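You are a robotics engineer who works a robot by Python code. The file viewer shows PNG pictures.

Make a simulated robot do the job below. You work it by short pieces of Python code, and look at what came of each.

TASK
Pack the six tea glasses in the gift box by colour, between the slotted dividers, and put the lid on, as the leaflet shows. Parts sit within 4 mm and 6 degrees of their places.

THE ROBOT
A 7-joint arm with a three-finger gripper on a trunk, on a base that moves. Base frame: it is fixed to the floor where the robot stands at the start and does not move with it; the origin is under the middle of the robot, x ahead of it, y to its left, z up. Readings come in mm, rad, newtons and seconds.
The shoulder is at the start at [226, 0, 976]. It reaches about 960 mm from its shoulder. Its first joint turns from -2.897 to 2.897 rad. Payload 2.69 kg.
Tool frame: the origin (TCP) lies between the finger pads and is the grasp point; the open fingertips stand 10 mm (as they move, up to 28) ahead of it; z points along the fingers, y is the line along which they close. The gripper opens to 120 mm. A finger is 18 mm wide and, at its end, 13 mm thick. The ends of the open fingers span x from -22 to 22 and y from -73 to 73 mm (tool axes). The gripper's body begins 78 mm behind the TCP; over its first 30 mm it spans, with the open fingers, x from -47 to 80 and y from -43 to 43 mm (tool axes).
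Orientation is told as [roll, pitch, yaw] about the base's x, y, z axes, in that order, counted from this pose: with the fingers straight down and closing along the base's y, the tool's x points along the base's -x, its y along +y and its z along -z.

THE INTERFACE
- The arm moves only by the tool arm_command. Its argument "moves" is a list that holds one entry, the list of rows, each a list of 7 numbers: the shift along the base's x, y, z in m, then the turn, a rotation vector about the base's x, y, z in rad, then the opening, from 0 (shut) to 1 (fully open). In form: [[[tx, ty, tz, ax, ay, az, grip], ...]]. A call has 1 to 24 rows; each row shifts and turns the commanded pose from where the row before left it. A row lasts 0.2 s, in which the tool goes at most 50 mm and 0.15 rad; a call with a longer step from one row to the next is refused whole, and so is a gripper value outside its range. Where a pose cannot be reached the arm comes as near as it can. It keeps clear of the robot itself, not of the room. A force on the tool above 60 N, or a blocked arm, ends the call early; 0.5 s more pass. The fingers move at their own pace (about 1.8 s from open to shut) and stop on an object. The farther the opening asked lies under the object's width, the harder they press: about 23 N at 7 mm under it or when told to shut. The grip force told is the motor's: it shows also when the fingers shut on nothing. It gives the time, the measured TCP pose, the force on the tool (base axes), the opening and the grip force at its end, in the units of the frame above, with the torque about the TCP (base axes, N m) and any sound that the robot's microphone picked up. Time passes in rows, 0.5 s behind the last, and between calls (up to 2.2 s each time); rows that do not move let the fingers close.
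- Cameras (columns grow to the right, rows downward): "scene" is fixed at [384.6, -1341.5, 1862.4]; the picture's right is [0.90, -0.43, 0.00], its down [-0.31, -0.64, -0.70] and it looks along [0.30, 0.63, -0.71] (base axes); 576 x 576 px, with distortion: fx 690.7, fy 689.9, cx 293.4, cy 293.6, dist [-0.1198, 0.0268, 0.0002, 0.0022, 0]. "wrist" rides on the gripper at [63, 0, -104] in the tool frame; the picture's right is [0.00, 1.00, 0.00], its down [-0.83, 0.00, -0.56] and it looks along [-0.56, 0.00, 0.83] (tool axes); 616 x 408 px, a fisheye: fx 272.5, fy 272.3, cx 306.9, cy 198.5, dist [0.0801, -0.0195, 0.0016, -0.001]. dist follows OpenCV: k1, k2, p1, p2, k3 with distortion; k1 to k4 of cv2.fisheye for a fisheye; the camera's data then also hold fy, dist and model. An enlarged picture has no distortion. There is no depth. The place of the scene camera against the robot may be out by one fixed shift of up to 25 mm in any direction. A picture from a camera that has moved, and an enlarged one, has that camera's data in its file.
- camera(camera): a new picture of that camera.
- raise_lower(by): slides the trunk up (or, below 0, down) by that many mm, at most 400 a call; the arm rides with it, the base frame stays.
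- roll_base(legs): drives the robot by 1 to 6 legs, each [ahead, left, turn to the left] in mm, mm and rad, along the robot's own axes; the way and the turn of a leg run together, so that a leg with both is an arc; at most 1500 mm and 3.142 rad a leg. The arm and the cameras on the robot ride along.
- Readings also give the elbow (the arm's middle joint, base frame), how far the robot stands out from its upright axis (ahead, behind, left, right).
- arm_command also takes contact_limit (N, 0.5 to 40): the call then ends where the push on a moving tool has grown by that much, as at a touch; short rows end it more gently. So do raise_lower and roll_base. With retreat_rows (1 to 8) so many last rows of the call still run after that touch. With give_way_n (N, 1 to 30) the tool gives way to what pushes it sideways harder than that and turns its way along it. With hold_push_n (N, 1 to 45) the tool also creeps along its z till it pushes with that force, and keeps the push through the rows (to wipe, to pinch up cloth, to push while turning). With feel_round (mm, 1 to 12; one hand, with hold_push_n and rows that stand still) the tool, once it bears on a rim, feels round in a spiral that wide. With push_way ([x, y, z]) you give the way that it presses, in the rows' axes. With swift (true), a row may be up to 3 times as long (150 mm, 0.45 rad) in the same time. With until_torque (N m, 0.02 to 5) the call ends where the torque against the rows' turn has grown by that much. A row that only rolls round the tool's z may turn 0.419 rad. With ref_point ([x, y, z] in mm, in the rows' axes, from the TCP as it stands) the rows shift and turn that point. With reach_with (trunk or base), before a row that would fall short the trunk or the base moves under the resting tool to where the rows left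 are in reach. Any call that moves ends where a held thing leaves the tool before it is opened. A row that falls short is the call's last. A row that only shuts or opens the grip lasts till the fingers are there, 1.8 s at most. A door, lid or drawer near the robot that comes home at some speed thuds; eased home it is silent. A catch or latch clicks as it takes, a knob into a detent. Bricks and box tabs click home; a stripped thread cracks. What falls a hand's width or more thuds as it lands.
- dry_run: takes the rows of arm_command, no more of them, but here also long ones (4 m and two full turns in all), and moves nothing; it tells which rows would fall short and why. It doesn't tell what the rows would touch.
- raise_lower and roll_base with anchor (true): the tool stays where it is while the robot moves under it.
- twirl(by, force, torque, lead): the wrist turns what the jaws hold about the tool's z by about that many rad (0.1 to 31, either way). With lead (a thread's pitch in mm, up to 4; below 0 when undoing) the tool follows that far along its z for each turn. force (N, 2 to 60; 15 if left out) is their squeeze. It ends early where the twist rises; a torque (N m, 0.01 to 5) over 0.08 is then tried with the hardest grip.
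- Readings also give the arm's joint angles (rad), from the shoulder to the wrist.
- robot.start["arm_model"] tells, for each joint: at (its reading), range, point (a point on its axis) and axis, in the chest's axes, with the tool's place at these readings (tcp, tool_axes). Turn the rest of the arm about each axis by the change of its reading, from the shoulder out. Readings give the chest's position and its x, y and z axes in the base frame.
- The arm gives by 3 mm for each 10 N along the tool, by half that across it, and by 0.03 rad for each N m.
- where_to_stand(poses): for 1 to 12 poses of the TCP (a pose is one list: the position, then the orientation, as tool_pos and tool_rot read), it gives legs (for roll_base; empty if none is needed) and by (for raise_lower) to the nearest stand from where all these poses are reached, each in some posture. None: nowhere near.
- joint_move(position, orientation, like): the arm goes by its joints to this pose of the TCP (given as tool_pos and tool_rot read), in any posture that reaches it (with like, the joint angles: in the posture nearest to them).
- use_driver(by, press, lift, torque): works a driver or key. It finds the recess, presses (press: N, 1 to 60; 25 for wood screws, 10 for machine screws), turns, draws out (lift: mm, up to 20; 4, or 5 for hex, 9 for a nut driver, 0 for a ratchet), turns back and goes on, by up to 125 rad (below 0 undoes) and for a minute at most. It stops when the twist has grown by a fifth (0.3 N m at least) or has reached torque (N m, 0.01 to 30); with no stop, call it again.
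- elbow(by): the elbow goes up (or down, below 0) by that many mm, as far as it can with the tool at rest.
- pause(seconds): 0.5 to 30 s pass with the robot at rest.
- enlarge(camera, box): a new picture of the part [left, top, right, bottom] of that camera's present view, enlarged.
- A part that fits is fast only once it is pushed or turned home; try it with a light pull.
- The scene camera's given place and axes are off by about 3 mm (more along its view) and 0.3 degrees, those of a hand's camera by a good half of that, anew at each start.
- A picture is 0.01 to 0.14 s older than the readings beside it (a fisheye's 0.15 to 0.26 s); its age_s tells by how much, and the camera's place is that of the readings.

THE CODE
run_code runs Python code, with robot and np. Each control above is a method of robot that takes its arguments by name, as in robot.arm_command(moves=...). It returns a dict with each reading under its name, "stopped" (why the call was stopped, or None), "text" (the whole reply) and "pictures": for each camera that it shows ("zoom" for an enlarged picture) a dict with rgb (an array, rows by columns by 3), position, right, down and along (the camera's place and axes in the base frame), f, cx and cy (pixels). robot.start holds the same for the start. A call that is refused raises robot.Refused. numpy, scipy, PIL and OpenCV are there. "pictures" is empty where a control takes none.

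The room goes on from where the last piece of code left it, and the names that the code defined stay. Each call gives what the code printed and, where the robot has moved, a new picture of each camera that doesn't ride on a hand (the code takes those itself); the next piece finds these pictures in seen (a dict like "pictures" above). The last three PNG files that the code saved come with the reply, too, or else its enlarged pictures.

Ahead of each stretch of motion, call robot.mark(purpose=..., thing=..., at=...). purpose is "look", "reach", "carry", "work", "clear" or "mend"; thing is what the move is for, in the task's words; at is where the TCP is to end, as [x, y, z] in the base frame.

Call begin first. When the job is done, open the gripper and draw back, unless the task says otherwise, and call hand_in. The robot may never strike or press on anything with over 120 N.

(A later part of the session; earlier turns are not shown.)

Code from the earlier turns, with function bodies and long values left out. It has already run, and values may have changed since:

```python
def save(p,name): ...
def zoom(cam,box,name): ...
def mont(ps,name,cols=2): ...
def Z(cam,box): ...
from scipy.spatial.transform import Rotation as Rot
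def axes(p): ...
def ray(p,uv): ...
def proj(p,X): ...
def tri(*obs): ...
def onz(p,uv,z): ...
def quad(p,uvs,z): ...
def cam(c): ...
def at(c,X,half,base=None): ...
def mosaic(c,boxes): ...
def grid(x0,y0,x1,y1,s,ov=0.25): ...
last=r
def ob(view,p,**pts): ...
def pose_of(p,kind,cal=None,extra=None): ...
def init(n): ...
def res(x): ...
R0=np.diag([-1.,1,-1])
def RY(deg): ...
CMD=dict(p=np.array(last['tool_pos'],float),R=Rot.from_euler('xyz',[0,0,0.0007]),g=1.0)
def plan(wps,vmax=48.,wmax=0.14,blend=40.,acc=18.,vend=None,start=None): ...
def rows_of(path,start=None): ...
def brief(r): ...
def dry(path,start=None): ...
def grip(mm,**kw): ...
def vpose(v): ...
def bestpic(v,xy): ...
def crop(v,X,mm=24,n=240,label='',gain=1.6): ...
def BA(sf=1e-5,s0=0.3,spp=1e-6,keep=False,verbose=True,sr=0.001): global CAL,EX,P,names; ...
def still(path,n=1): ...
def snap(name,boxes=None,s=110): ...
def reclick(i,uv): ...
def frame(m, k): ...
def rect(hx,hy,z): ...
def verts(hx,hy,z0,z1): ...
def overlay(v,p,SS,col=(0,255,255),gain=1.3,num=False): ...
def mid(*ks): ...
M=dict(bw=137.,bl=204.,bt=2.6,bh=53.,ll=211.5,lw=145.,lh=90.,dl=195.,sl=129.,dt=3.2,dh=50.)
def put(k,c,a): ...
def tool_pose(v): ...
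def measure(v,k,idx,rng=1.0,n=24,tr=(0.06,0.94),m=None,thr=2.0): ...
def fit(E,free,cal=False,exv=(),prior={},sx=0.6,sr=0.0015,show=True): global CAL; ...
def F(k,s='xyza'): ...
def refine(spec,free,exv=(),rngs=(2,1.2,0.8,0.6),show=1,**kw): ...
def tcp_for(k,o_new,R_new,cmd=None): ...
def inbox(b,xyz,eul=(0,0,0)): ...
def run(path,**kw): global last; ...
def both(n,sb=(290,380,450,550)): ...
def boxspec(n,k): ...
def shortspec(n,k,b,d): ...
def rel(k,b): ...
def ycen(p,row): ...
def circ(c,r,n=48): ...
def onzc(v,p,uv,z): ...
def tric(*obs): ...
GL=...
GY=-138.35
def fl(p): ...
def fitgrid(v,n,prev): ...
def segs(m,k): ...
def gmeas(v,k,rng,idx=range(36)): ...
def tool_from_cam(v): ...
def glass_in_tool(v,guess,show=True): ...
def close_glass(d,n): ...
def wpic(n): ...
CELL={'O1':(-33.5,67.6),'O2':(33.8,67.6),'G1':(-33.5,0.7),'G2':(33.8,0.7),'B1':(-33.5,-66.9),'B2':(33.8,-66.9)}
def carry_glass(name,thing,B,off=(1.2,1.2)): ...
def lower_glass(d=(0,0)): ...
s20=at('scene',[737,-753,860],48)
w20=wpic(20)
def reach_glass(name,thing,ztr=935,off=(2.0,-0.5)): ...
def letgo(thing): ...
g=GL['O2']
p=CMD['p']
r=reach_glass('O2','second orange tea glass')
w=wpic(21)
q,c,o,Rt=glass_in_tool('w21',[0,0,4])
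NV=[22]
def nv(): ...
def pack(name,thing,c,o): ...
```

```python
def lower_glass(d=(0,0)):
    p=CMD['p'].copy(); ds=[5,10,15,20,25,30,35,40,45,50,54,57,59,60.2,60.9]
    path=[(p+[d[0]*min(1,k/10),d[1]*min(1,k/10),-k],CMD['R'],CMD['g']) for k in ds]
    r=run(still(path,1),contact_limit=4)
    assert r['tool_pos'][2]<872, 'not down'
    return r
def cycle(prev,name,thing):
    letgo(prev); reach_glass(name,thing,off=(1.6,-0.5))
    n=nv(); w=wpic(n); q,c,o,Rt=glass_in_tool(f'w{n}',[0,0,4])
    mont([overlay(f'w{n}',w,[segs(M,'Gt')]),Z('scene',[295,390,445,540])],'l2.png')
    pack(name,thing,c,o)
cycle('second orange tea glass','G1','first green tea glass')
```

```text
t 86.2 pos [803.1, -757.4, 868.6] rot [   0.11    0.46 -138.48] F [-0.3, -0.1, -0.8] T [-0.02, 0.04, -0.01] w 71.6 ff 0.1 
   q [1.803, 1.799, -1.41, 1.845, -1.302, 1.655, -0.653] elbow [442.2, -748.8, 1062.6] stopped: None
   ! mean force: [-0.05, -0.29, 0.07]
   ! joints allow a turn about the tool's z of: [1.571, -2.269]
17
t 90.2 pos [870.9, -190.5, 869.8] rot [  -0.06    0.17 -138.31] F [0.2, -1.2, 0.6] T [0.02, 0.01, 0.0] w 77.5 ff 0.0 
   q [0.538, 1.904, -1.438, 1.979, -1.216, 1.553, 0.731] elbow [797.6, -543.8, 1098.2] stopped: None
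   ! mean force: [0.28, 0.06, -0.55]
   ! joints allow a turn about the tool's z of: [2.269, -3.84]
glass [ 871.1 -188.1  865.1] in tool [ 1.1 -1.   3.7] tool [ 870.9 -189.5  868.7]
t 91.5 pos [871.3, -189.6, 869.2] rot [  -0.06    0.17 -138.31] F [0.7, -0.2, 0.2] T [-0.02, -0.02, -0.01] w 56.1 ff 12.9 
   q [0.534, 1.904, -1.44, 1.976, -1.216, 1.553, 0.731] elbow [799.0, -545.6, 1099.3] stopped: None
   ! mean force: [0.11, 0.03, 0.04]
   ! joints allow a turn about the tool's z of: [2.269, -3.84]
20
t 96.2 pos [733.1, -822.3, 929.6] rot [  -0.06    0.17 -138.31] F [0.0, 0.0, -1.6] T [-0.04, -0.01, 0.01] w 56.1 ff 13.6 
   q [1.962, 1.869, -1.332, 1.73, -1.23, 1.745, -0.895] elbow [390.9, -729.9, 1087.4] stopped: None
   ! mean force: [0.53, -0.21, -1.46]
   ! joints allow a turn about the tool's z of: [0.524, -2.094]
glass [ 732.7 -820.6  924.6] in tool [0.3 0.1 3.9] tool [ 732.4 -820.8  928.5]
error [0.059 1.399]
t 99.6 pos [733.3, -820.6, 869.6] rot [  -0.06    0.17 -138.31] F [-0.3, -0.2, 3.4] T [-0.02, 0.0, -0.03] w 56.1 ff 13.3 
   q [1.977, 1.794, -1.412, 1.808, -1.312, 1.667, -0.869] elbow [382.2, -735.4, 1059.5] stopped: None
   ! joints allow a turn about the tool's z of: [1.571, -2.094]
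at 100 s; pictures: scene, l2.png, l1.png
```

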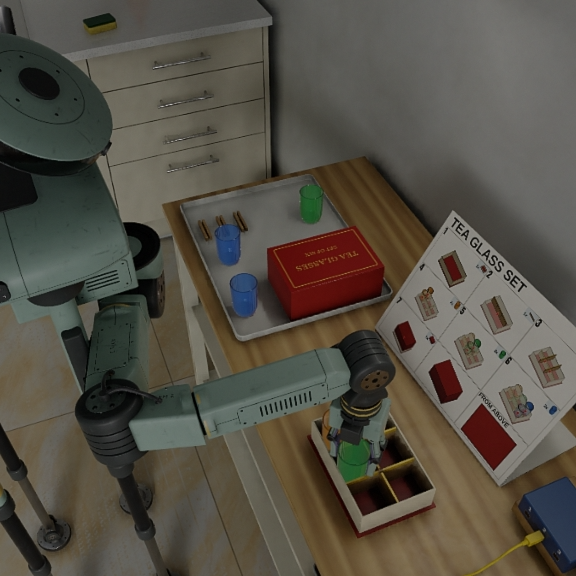

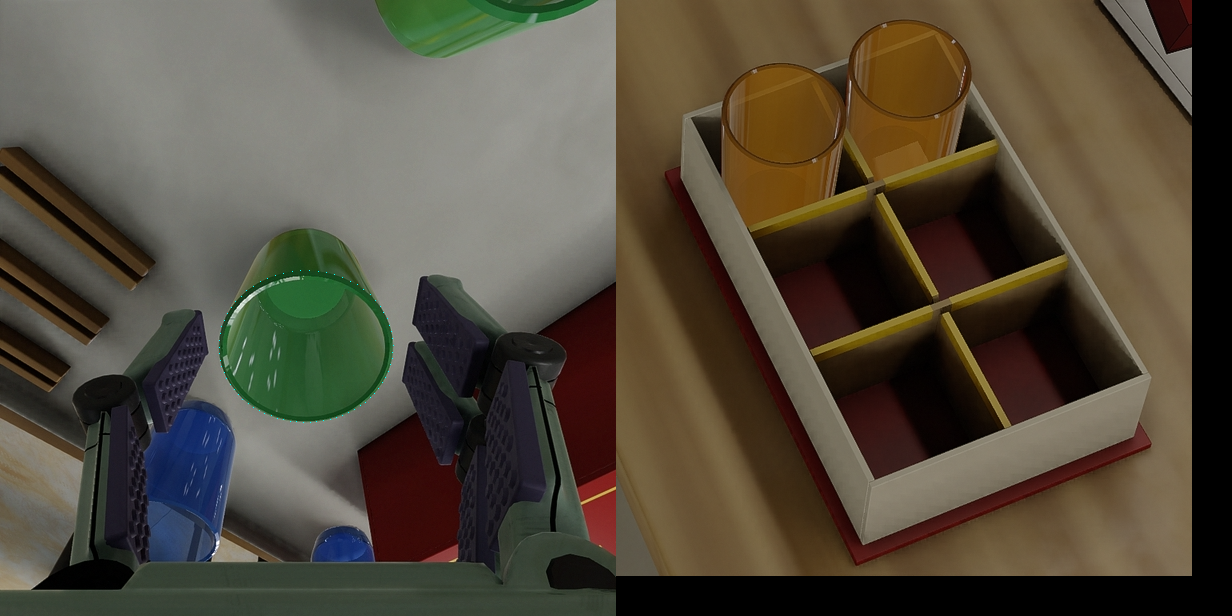

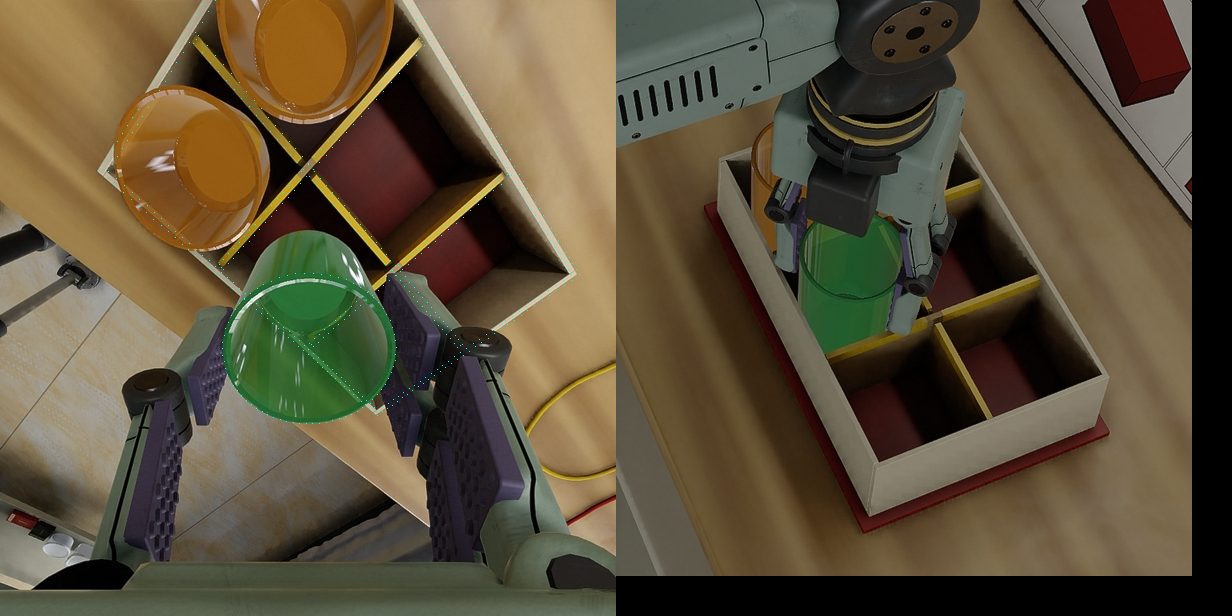

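```python
cycle('first green tea glass','G2','second green tea glass')
```

```text
t 100.4 pos [732.6, -821.8, 869.2] rot [  -0.06    0.17 -138.31] F [-0.5, 0.5, -0.9] T [-0.03, -0.02, -0.01] w 71.9 ff 0.1 
   q [1.977, 1.792, -1.414, 1.81, -1.314, 1.665, -0.869] elbow [381.4, -734.7, 1060.7] stopped: None
   ! mean force: [-0.44, 0.03, 0.93]
   ! joints allow a turn about the tool's z of: [1.571, -2.094]
20
t 105.0 pos [985.4, -150.4, 868.7] rot [   0.06    0.17 -138.31] F [-0.3, 0.0, 0.1] T [-0.01, 0.01, 0.0] w 77.5 ff 0.1 
   q [0.318, 1.883, -1.567, 1.522, -1.264, 1.588, 0.478] elbow [825.6, -472.1, 1086.0] stopped: None
   ! mean force: [-0.15, -0.06, -0.02]
   ! joints allow a turn about the tool's z of: [2.618, -3.491]
glass [ 985.6 -148.8  865. ] in tool [ 0.8 -0.9  2.9] tool [ 985.5 -150.   867.9]
t 106.4 pos [986.6, -150.6, 868.2] rot [   0.06    0.17 -138.31] F [-0.8, 0.9, -1.0] T [-0.03, 0.0, -0.01] w 55.9 ff 13.6 
   q [0.314, 1.883, -1.567, 1.518, -1.264, 1.588, 0.478] elbow [822.8, -473.2, 1085.3] stopped: None
   ! mean force: [0.15, 0.08, 0.14]
   ! joints allow a turn about the tool's z of: [2.618, -3.491]
21
t 111.3 pos [797.7, -824.8, 929.6] rot [   0.06    0.17 -138.31] F [-0.7, -0.2, -1.5] T [0.0, -0.03, -0.03] w 55.9 ff 13.6 
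   q [1.777, 1.864, -1.37, 1.587, -1.269, 1.754, -0.862] elbow [453.2, -745.1, 1090.3] stopped: None
   ! mean force: [-0.34, -0.11, -1.51]
   ! joints allow a turn about the tool's z of: [1.047, -2.094]
glass [ 799.8 -822.9  930.7] in tool [ 1.7 -0.2 -1.9] tool [ 798.6 -824.2  928.8]
error [ 1.002 -0.733]
Traceback (most recent call last):
  File "code44", line 1, in <module>
    cycle('first green tea glass','G2','second green tea glass')
    ~~~~~^^^^^^^^^^^^^^^^^^^^^^^^^^^^^^^^^^^^^^^^^^^^^^^^^^^^^^^
  File "code43", line 11, in cycle
    pack(name,thing,c,o)
    ~~~~^^^^^^^^^^^^^^^^
  File "code42", line 11, in pack
    assert np.linalg.norm(e)<3 and np.linalg.norm(q[:2])<1.5
           ^^^^^^^^^^^^^^^^^^^^^^^^^^^^^^^^^^^^^^^^^^^^^^^^^
AssertionError
at 111 s; pictures: scene, l2.png, l1.png
```

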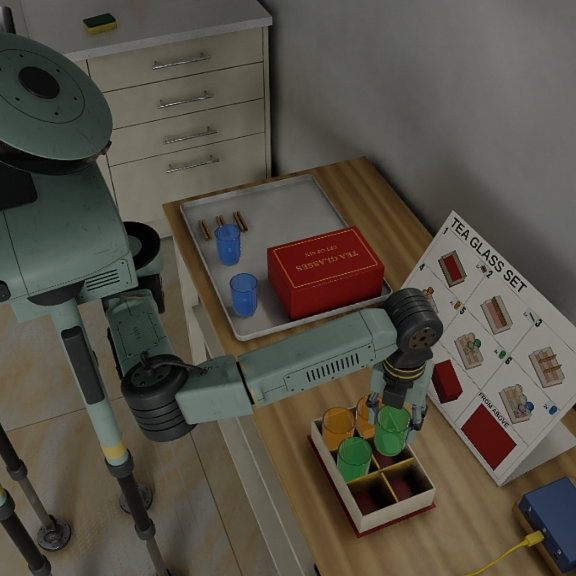

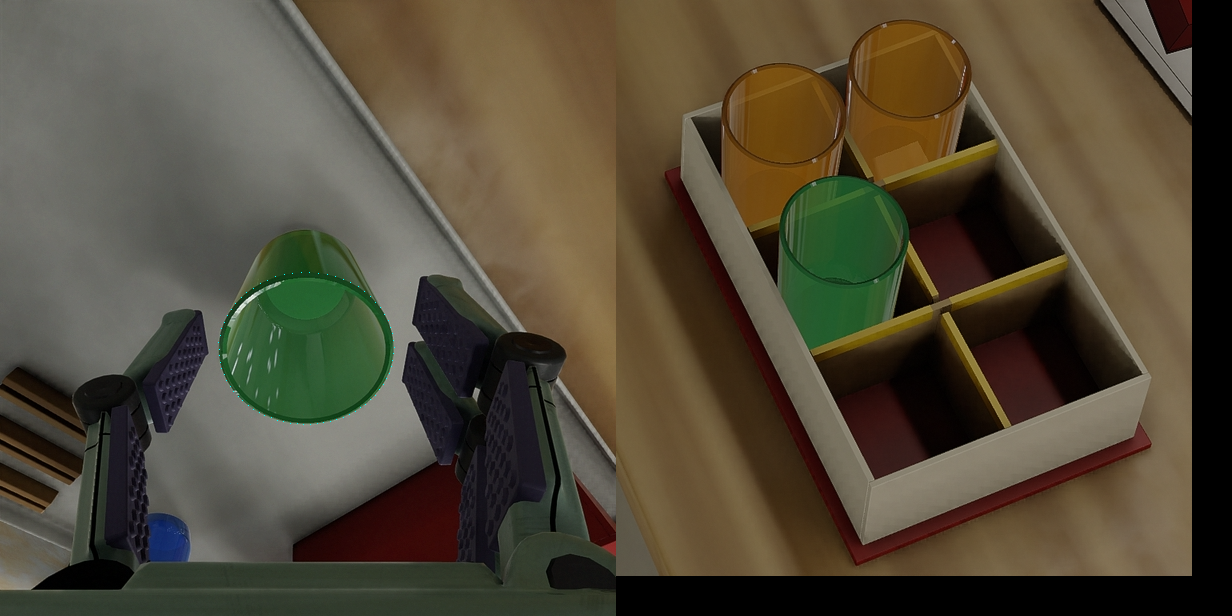

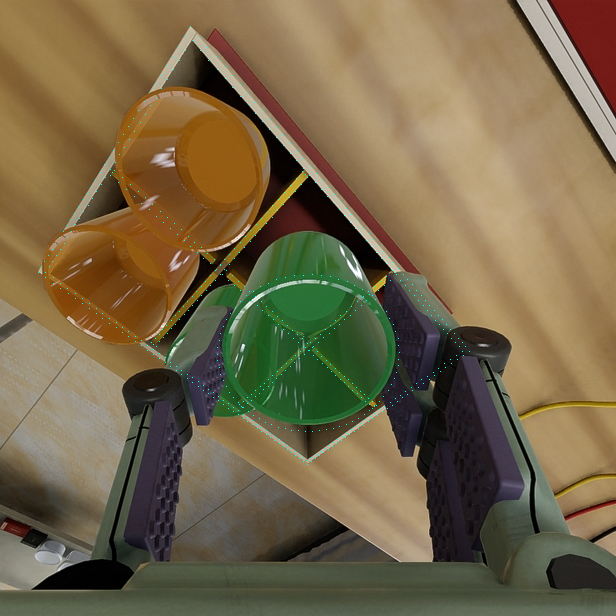

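```python
e=(inbox('B17',[*CELL['G2'],0])[0]-[798.3,-824.4,0])[:2]; print(e)
r=lower_glass(e+[-0.4,-0.4])
mont([Z('scene',[280,370,460,550]),Z('wrist',[140,0,476,336])],'l1.png')
```

```text
[2.006 0.482]
t 114.7 pos [801.3, -824.6, 868.5] rot [   0.06    0.17 -138.31] F [0.3, -0.5, -0.4] T [0.01, -0.01, 0.01] w 55.9 ff 13.5 
   q [1.785, 1.787, -1.445, 1.651, -1.342, 1.672, -0.84] elbow [448.7, -750.7, 1061.8] stopped: None
   ! joints allow a turn about the tool's z of: [2.094, -2.094]
at 115 s; pictures: scene, l1.png
```

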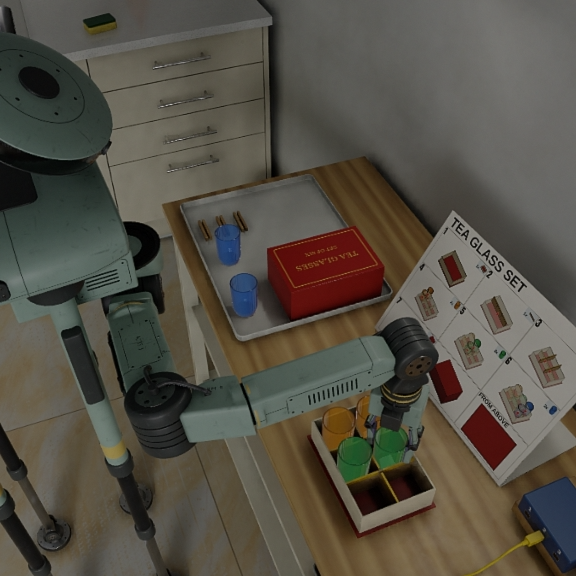

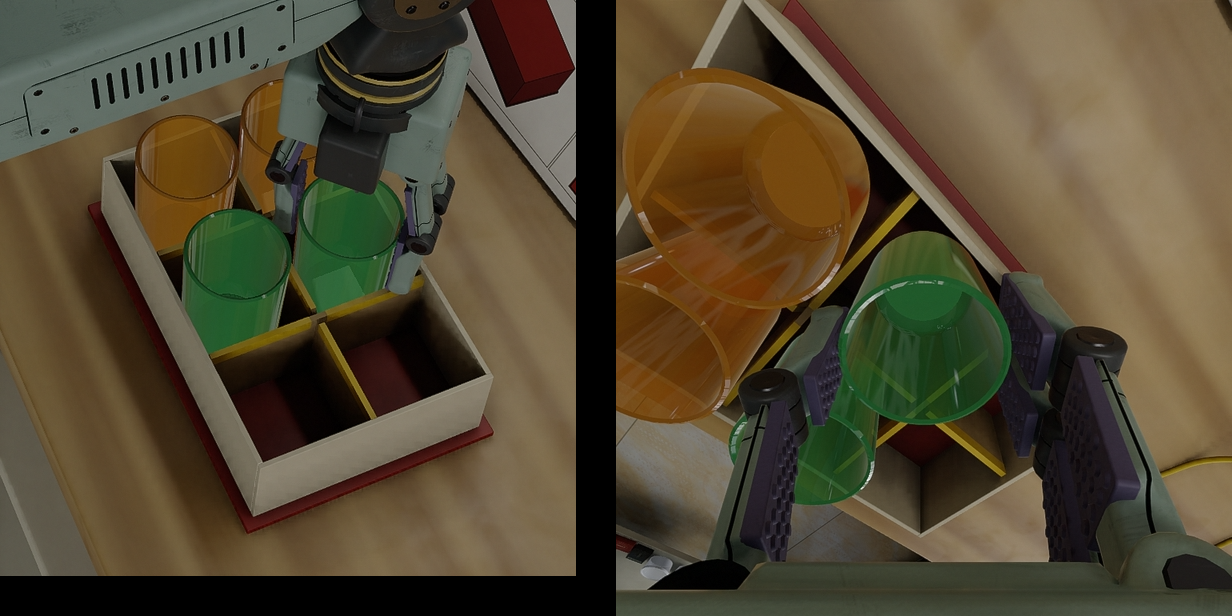

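```python
CELL['B2'],CELL['B1']=CELL['B1'],CELL['B2']; print(CELL)
def pack(name,thing,c,o):
    d=(c-o)[:2]*0.8; assert np.linalg.norm(d)<4
    wa=close_glass(d,nv())
    carry_glass(name,thing,'B17',off=(1.6,1.0))
    n=nv(); w=wpic(n); o,Rt=tool_from_cam(f'w{n}'); put('Gt',o+Rt@[0,0,3.4],0)
    for rng in (1.,.7,.5): fit(gmeas(f'w{n}','Gt',rng),F('Gt','xyz'),show=0)
    q=Rt.T@(frame(M,'Gt')[0]-o); c=(o+np.array(last['tool_pos']))/2+Rt@q
    e=(inbox('B17',[*CELL[name],0])[0]-c)[:2]; print('in tool',q,'error',e)
    im=overlay(f'w{n}',w,[segs(M,'B17')[:8],segs(M,'Gt')]+[segs(M,k)[:4] for k in('D17','SL17','SR17')]); mont([im],'l1.png',1)
    assert np.linalg.norm(e)<3 and np.linalg.norm(q[:2])<1.5
    lower_glass(e+[-0.4,-0.4])
    mont([im,Z('scene',[280,370,460,550])],'l1.png')
g=GL['B2']; p=CMD['p']
r=dry(plan([([p[0],p[1],935],),([g[0],g[1],935],),([g[0],g[1],868],),([g[0],g[1],1002],),([729,-887,1002],),([729,-887,868],)],blend=5))
assert 'every row' in r['text']
cycle('second green tea glass','B2','first blue tea glass')
```

```text
{'O1': (-33.5, 67.6), 'O2': (33.8, 67.6), 'G1': (-33.5, 0.7), 'G2': (33.8, 0.7), 'B1': (33.8, -66.9), 'B2': (-33.5, -66.9)}
24 every row is in reach
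t 115.5 pos [801.8, -826.4, 868.8] rot [   0.06    0.17 -138.31] F [-0.6, 0.2, -0.8] T [-0.01, -0.03, 0.01] w 71.7 ff 0.0 
   q [1.785, 1.785, -1.447, 1.651, -1.344, 1.67, -0.838] elbow [447.7, -749.6, 1055.2] stopped: None
   ! mean force: [-0.06, 0.17, 0.16]
   ! joints allow a turn about the tool's z of: [2.094, -2.094]
15
t 118.9 pos [720.9, -370.8, 883.8] rot [  -0.11    0.4  -138.37] F [-0.6, 0.0, -0.3] T [0.02, -0.04, 0.02] w 77.4 ff 0.0 
   q [1.29, 1.89, -1.07, 2.562, -0.988, 1.552, 0.621] elbow [612.0, -717.0, 1103.6] stopped: None
   ! out of reach, approached as far as the arm can: row 14 (row 14: joint 4 at its end (1 is at the shoulder); short by 8.0 mm and 0.0 rad)
   ! joints allow a turn about the tool's z of: [0.524, -3.84]
glass [ 720.8 -366.7  871. ] in tool [ 2.1 -3.  14.1] tool [ 721.2 -370.5  885.1]
t 120.2 pos [720.7, -366.1, 886.2] rot [  -0.11    0.4  -138.37] F [0.7, -0.1, 0.7] T [0.0, 0.0, -0.01] w 56.3 ff 13.4 
   q [1.279, 1.895, -1.07, 2.562, -0.984, 1.545, 0.632] elbow [615.0, -714.1, 1110.9] stopped: None
   ! mean force: [0.26, -0.18, -0.29]
   ! joints allow a turn about the tool's z of: [0.524, -3.84]
17
t 124.3 pos [729.9, -888.0, 945.5] rot [  -0.11    0.52 -138.37] F [-0.1, 0.4, -1.5] T [-0.01, 0.01, 0.0] w 56.3 ff 13.1 
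   q [1.888, 1.848, -1.339, 1.477, -1.3, 1.817, -1.073] elbow [414.9, -735.7, 1081.7] stopped: None
   ! mean force: [0.05, 0.17, -1.3]
   ! joints allow a turn about the tool's z of: [1.222, -1.92]
in tool [-0.395 -0.216  5.107] error [-0.431  0.079]
t 127.7 pos [728.2, -887.4, 885.0] rot [  -0.11    0.52 -138.37] F [-0.1, 0.7, 0.5] T [0.01, -0.01, 0.03] w 56.3 ff 13.6 
   q [1.915, 1.77, -1.401, 1.559, -1.363, 1.737, -1.051] elbow [400.6, -743.9, 1053.5] stopped: None
   ! joints allow a turn about the tool's z of: [2.443, -1.92]
Traceback (most recent call last):
  File "code46", line 17, in <module>
    cycle('second green tea glass','B2','first blue tea glass')
    ~~~~~^^^^^^^^^^^^^^^^^^^^^^^^^^^^^^^^^^^^^^^^^^^^^^^^^^^^^^
  File "code43", line 11, in cycle
    pack(name,thing,c,o)
    ~~~~^^^^^^^^^^^^^^^^
  File "code46", line 12, in pack
    lower_glass(e+[-0.4,-0.4])
    ~~~~~~~~~~~^^^^^^^^^^^^^^^
  File "code43", line 5, in lower_glass
    assert r['tool_pos'][2]<872, 'not down'
           ^^^^^^^^^^^^^^^^^^^^
AssertionError: not down
at 128 s; pictures: scene, l2.png, l1.png
```

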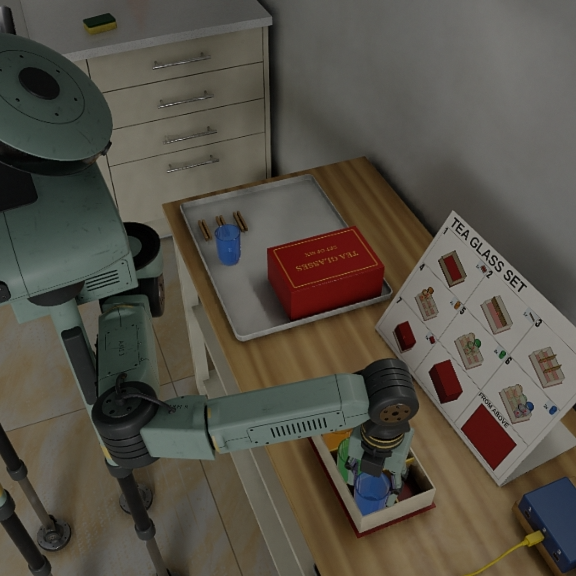

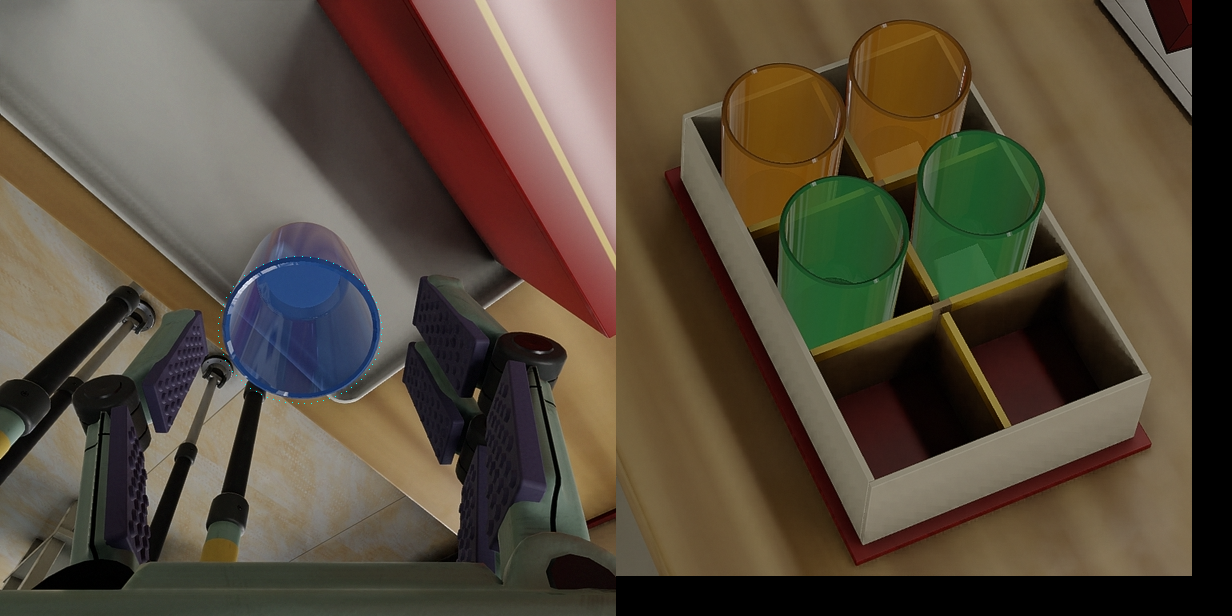

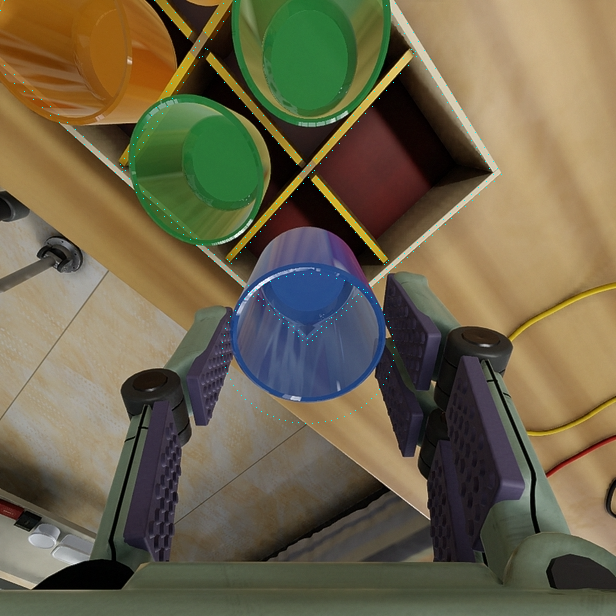

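```python
print(CMD['p']); CMD['p'][2]+=16.0
_run=run
def run(path,**kw):
    r=_run(path,**kw)
    if 'out of reach' in r['text'] or 'short by' in r['text']:
        CMD.update(p=np.array(r['tool_pos'],float),R=Rot.from_euler('xyz',r['tool_rot'])); raise RuntimeError('fell short')
    return r
n=nv(); w=wpic(n); q,c,o,Rt=glass_in_tool(f'w{n}',[0,0,18]); ob_,Rb=frame(M,'B17'); print(Rb.T@(c-ob_))
S=snap(f's{n}',grid(290,380,450,550,96)); s=Z('scene',[295,410,435,550])
mont([overlay(f'w{n}',w,[segs(M,'Gt'),segs(M,'B17')[:8]]),overlay(f's{n}',s,[segs(M,'Gt'),segs(M,'B17')[:8]])],'l1.png')
```

```text
[ 729.952 -886.804  867.1  ]
glass [ 727.7 -886.9  866.1] in tool [-1.2 -0.2 18.9] tool [ 728.7 -886.5  884.9]
[-34.971 -66.426  28.946]
at 128 s; pictures: l1.png
```

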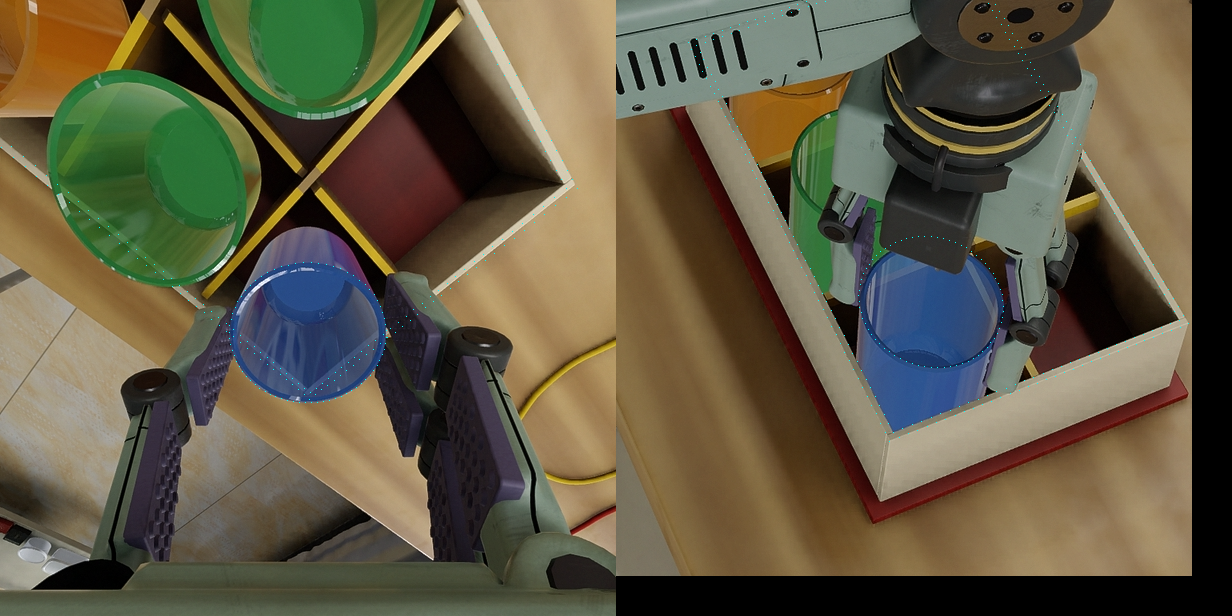

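```python
cycle('first blue tea glass','B1','second blue tea glass')
```

```text
t 128.5 pos [728.5, -888.7, 883.0] rot [  -0.11    0.52 -138.37] F [-0.5, -0.1, -0.6] T [0.05, -0.01, 0.02] w 72.1 ff 0.0 
   q [1.916, 1.768, -1.401, 1.56, -1.365, 1.737, -1.049] elbow [400.3, -744.7, 1051.7] stopped: None
   ! mean force: [0.31, 0.23, 0.05]
   ! joints allow a turn about the tool's z of: [2.443, -1.92]
19
t 132.8 pos [749.2, -205.3, 869.5] rot [  -0.11    0.4  -138.37] F [0.2, 0.5, -0.5] T [0.0, -0.01, -0.02] w 78.0 ff 0.1 
   q [0.599, 1.871, -1.281, 2.334, -1.161, 1.56, 1.049] elbow [789.5, -566.1, 1093.9] stopped: None
   ! mean force: [0.3, 0.08, 0.06]
   ! joints allow a turn about the tool's z of: [2.094, -4.189]
glass [ 748.3 -202.6  865. ] in tool [ 1.  -1.8  3.5] tool [ 748.8 -204.7  868.5]
t 134.2 pos [749.8, -203.1, 869.1] rot [  -0.11    0.4  -138.37] F [0.1, -0.4, 0.5] T [0.01, -0.03, 0.03] w 56.6 ff 12.8 
   q [0.592, 1.873, -1.283, 2.328, -1.162, 1.559, 1.051] elbow [788.6, -563.3, 1090.6] stopped: None
   ! mean force: [-0.05, 0.35, 0.01]
   ! joints allow a turn about the tool's z of: [2.094, -4.189]
21
t 139.1 pos [796.9, -892.4, 928.8] rot [  -0.11    0.4  -138.37] F [-0.5, -0.4, -2.1] T [-0.01, 0.0, 0.01] w 56.2 ff 13.1 
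   q [1.705, 1.815, -1.374, 1.332, -1.367, 1.813, -1.051] elbow [477.3, -751.1, 1070.7] stopped: None
   ! mean force: [-0.18, 0.18, -1.46]
   ! joints allow a turn about the tool's z of: [2.618, -1.92]
in tool [-0.467  0.027  3.413] error [0.049 1.487]
t 142.5 pos [795.7, -890.7, 870.1] rot [   0.      0.4  -138.37] F [-1.0, -1.4, 2.5] T [0.01, 0.0, -0.03] w 56.2 ff 13.5 
   q [1.733, 1.737, -1.429, 1.419, -1.421, 1.73, -1.019] elbow [466.3, -757.5, 1039.6] stopped: None
   ! joints allow a turn about the tool's z of: [4.014, -1.92]
at 143 s; pictures: scene, l2.png, l1.png
```

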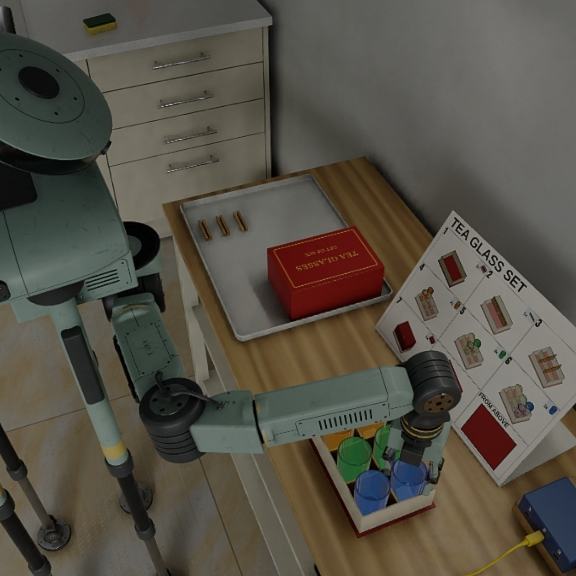

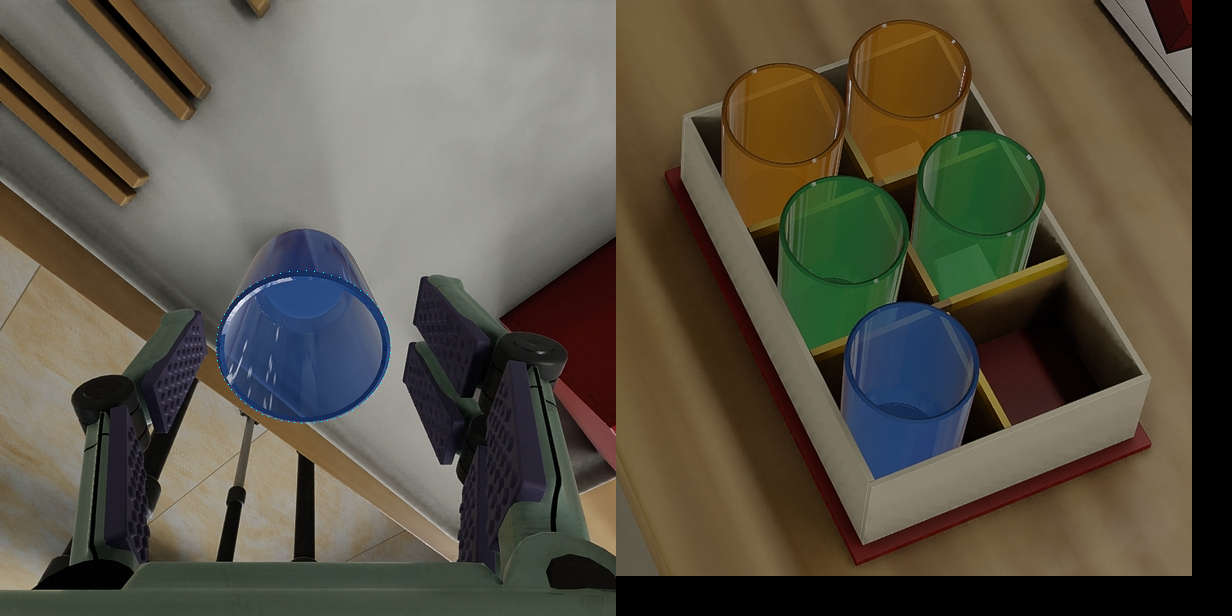

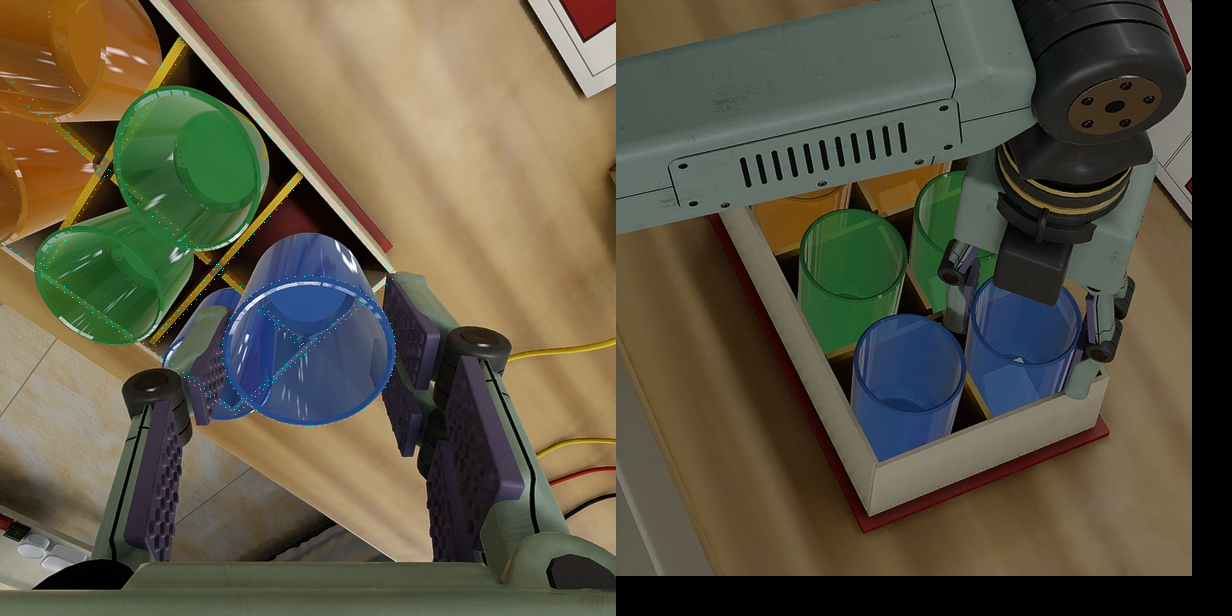

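```python
S=snap('s50',grid(225,205,400,345,96)); oL,RL=frame(M,'L0')
X=oL+RL@[128,0,-78]
cc=[crop('s50',oL+RL@[122,-70,-80],mm=70,n=560,gain=1.8),crop('w1',oL+RL@[128,110,-80],mm=70,n=560,gain=1.8),crop('w0',oL+RL@[128,170,-80],mm=70,n=560,gain=1.8),crop('w21',oL+RL@[128,340,-80],mm=70,n=560,gain=1.8)]
mont(cc,'l1.png')
cf=[]
for v,wv in (('s8','w8'),('s15','w15'),('s4','w4'),('s19','w19')):
    o,Rt=tool_from_cam(wv); cf.append(crop(v,o+Rt@[0,0,5],mm=110,n=560,gain=1.5,label=v))
mont(cf,'l2.png')
```

```text
at 143 s; pictures: l1.png, l2.png
```

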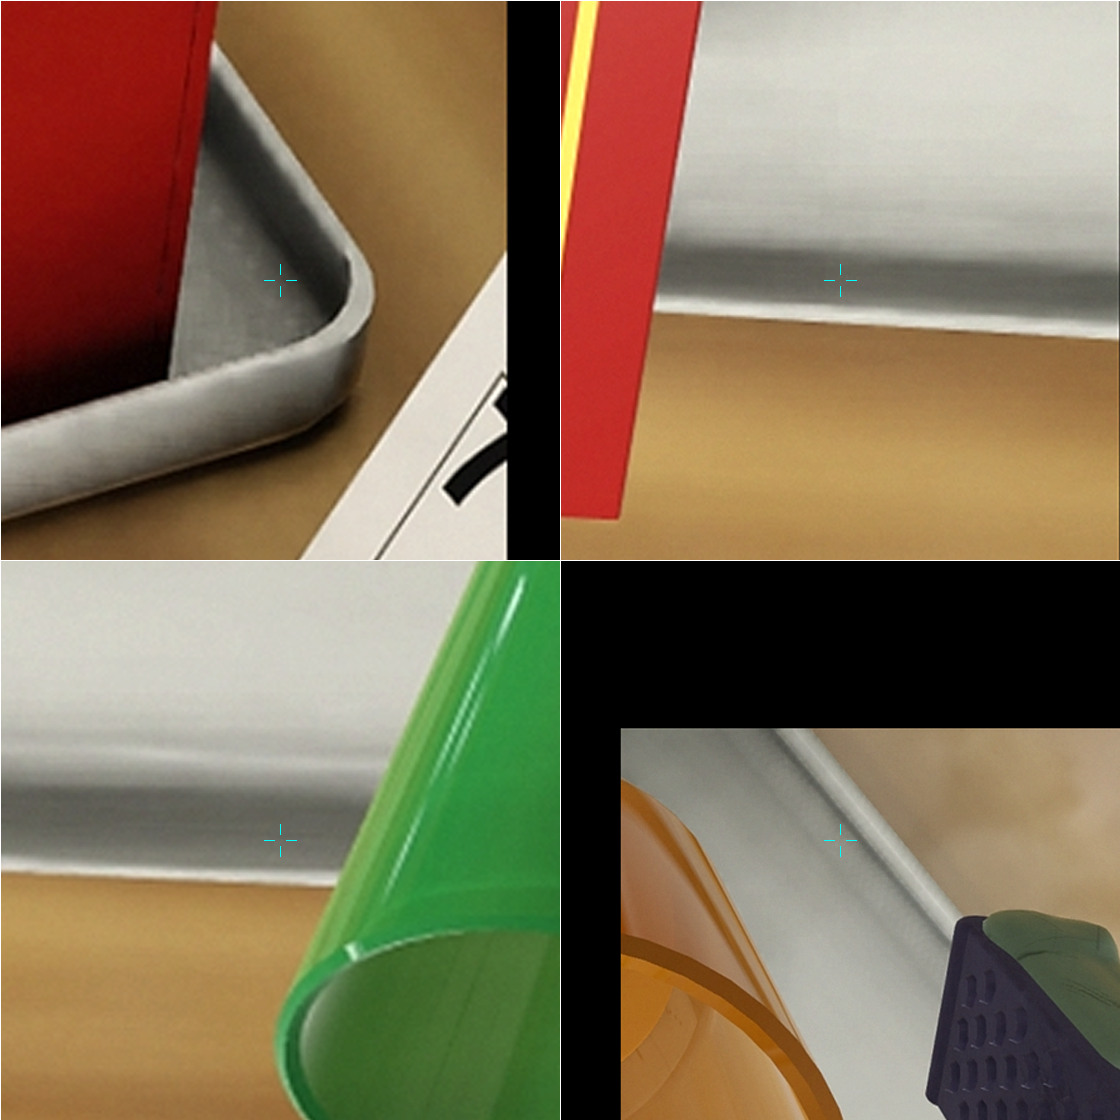

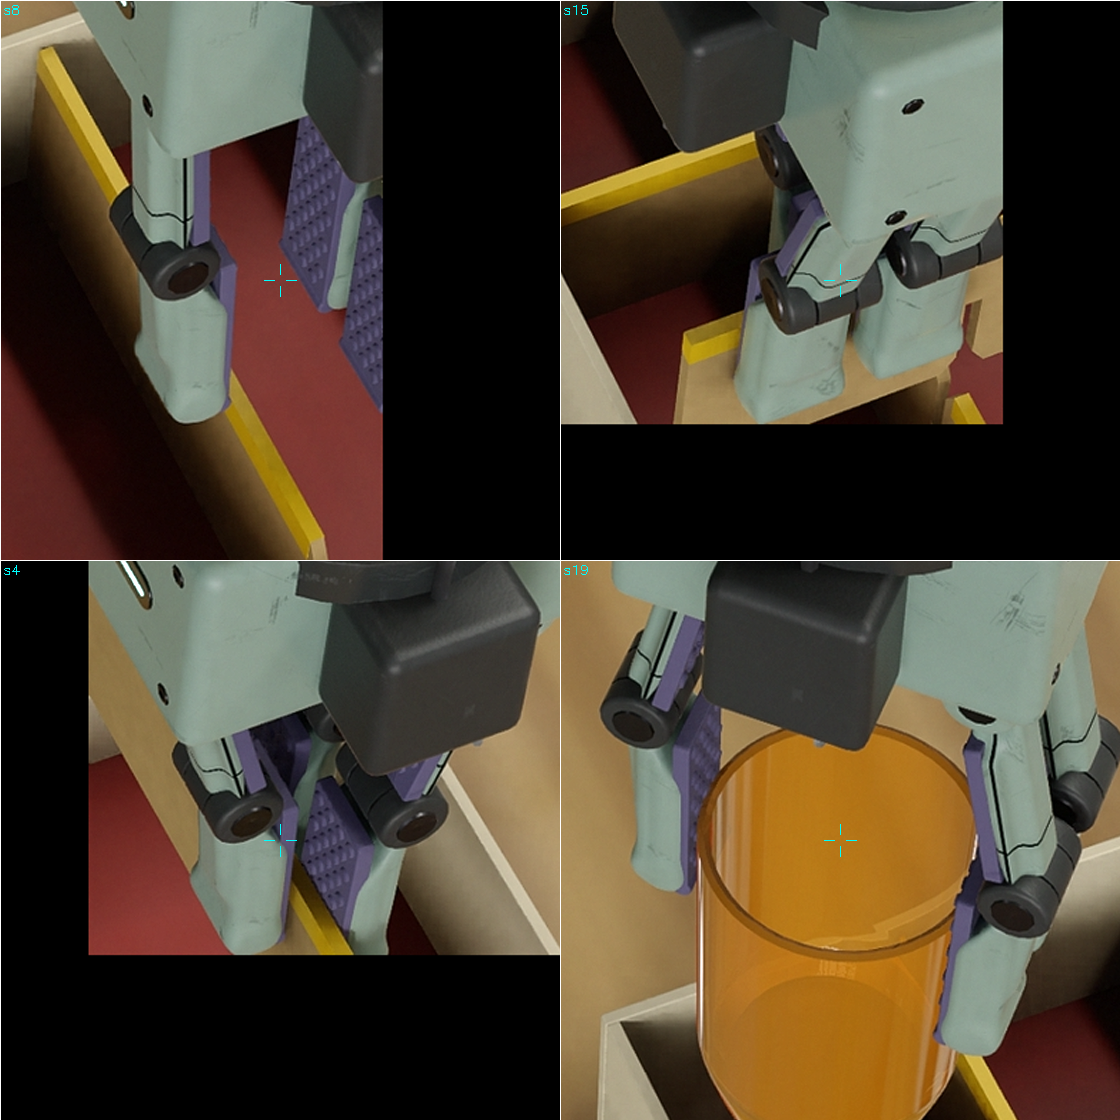

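```python
def cray(q,uv):
    o,R=vpose(q['view']); d=R.T@[(uv[0]-q['cx'])/q['f'],(uv[1]-q['cy'])/q['f'],1]; return o,d/np.linalg.norm(d)
Rt_=Rot.from_euler('z',-4.15,degrees=True).as_matrix(); A=[];b=[]
for q,uv in ((cc[0],(217,43)),(cc[0],(340,224)),(cc[1],(96,313)),(cc[1],(558,339)),(cc[2],(3,310)),(cc[2],(333,326)),(cc[3],(243,169)),(cc[3],(398,360))):
    o,d=cray(q,uv); o=Rt_.T@(o-oL); d=Rt_.T@d; n=np.array([d[2],-d[0]]); n/=np.linalg.norm(n); A.append(n); b.append(n@o[[0,2]]+1.3)
A=np.array(A); s=np.linalg.lstsq(A,b,rcond=None)[0]; print('rim bead centre',s,A@s-b)
cf=[];LL=[]
for v,wd_,ext in (('w1',120,10),('w0',120,10),('w17',79,23),('w18',56,26),('w8',26,28),('w4',3.3,27)):
    o,Rt=tool_from_cam(v); cf.append(crop(v,o+Rt@[9,-wd_/2,ext],mm=36,n=400,gain=2,label=v)); LL.append((v,wd_))
mont(cf,'l2.png',3)
```

```text
rim bead centre [130.123 -76.968] [ 0.792  0.523  0.287 -0.002 -0.537 -0.444 -0.357 -0.465]
at 143 s; pictures: l2.png
```

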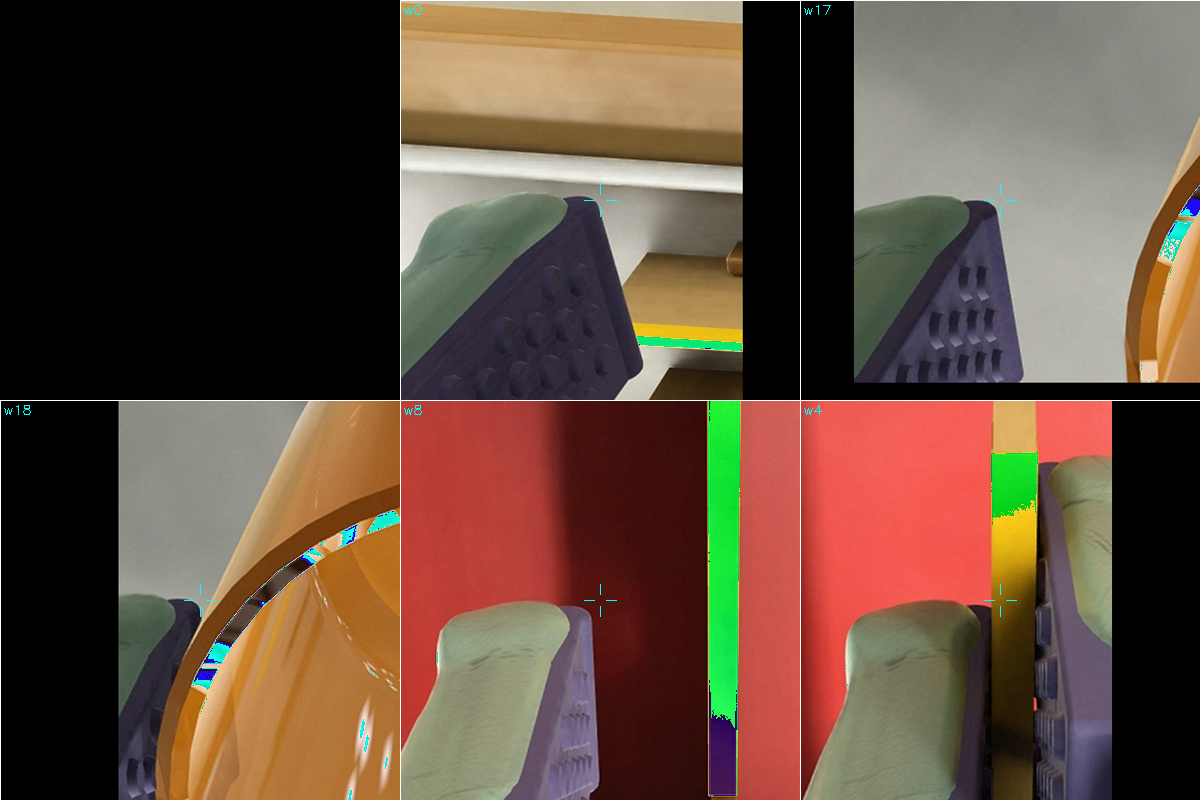

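```python
FZ=783.3; LA=-4.0; Rl=RY(LA).as_matrix(); oS=np.array([oL[0],oL[1],FZ]); LLn,LH=M['ll'],90.5
def ext(w): return 28-(65.25-np.sqrt(65.25**2-(w/2-15)**2))
def Rhand(th,a): return RY(a)*Rot.from_euler('y',-(90-th),degrees=True)*RY(-90)
BS=dict(sb=128.6,hb=14.8,ds=0.,dz=0.,dy=0.)
def to3(s,h): return oS+Rl@[s+BS['ds'],BS['dy'],h+BS['dz']]
def lid2(phi):
    f=np.radians(phi); return np.array([BS['sb']-BS['hb']*np.tan(f),0]),np.array([np.cos(f),-np.sin(f)]),np.array([np.sin(f),np.cos(f)])
def upper_pose(phi,th,hp,w=95,back=0.):
    Pv,ex,ez=lid2(phi); rel=np.radians(th-phi); t=np.radians(th); gap=max(0,9.5*np.sin(rel)-3.5*np.cos(rel)+3.5)
    U=Pv-(LLn+gap+back)*ex+hp*ez; z=np.array([np.cos(t),-np.sin(t)]); y=np.array([np.sin(t),np.cos(t)])
    T=U-ext(w)*z-w/2*y; return to3(*T),Rhand(th,LA),w
def fing(wp):
    Rt=wp[1].as_matrix()@R0; return (Rl.T@(wp[0]+Rt@[0,-wp[2]/2-13,ext(wp[2])]-oS)).round(1)
print(Rhand(30,0).as_matrix()@R0)
pre=upper_pose(0,56,70,back=22.7+5); 
T1=[upper_pose(17*t,54-41*t,70+4*t) for t in np.linspace(0,1,9)]
for wp in [pre]+T1: print(wp[0].round(1),fing(wp))
q=crop('s50',oS+Rl@[-225,-30,13.5],mm=50,n=500); q2=crop('w9',oS+Rl@[-225,290,13.5],mm=50,n=500); mont([q,q2],'l1.png')
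sh=np.array([265,-200,0.]); p=CMD['p']
oB,RB=frame(M,'B17')
def place_pose(zrim,th=12,w=93):
    Rh=Rhand(th,M['B17a']-90); Rt=Rh.as_matrix()@R0; edge=oB+RB@[0,LLn/2,0]; edge[2]=zrim; return edge-Rt@[0,-w/2,ext(w)-3.5],Rh,w
W_=[(pre[0]+[0,0,90],pre[1],95),pre,T1[0],T1[4],T1[8],upper_pose(17,13,92),(upper_pose(17,13,92)[0]+[10,0,0],Rhand(28,LA),95),(upper_pose(17,13,92)[0]+[0,0,60],Rhand(12,LA),95),place_pose(900),place_pose(802)]
wps=[([p[0],p[1],990],)]+[(a+sh,b,c) for a,b,c in W_]
pp=plan(wps,blend=3); r=dry(pp)
print(robot.where_to_stand(poses=[fl(a)+[float(x) for x in b.as_euler('xyz')] for a,b,c in W_])['text'])
```

```text
[[-0.     0.5    0.866]
 [ 1.     0.     0.   ]
 [-0.     0.866 -0.5  ]]
[ 733.6 -367.1  842.8] [-209.8    0.     9.6]
[ 761.9 -369.1  841. ] [-179.7   -0.     6.5]
[ 766.5 -369.4  845.2] [-170.4   -0.     7.6]
[ 771.9 -369.8  849.4] [-160.   -0.    9.]
[ 778.1 -370.2  853.5] [-148.6   -0.    10.8]
[ 784.9 -370.7  857.5] [-136.3   -0.    13.1]
[ 792.4 -371.2  861.6] [-123.3    0.    15.8]
[ 800.5 -371.8  865.6] [-109.6   -0.    19.1]
[ 809.1 -372.4  869.7] [-95.3   0.   22.9]
[ 817.6 -373.   874.1] [-81.1   0.   27.5]
24 every row is in reach
legs: [[-150.0, -75.0, 0.0]]
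by: 0.0
at 143 s; pictures: scene, l1.png
```

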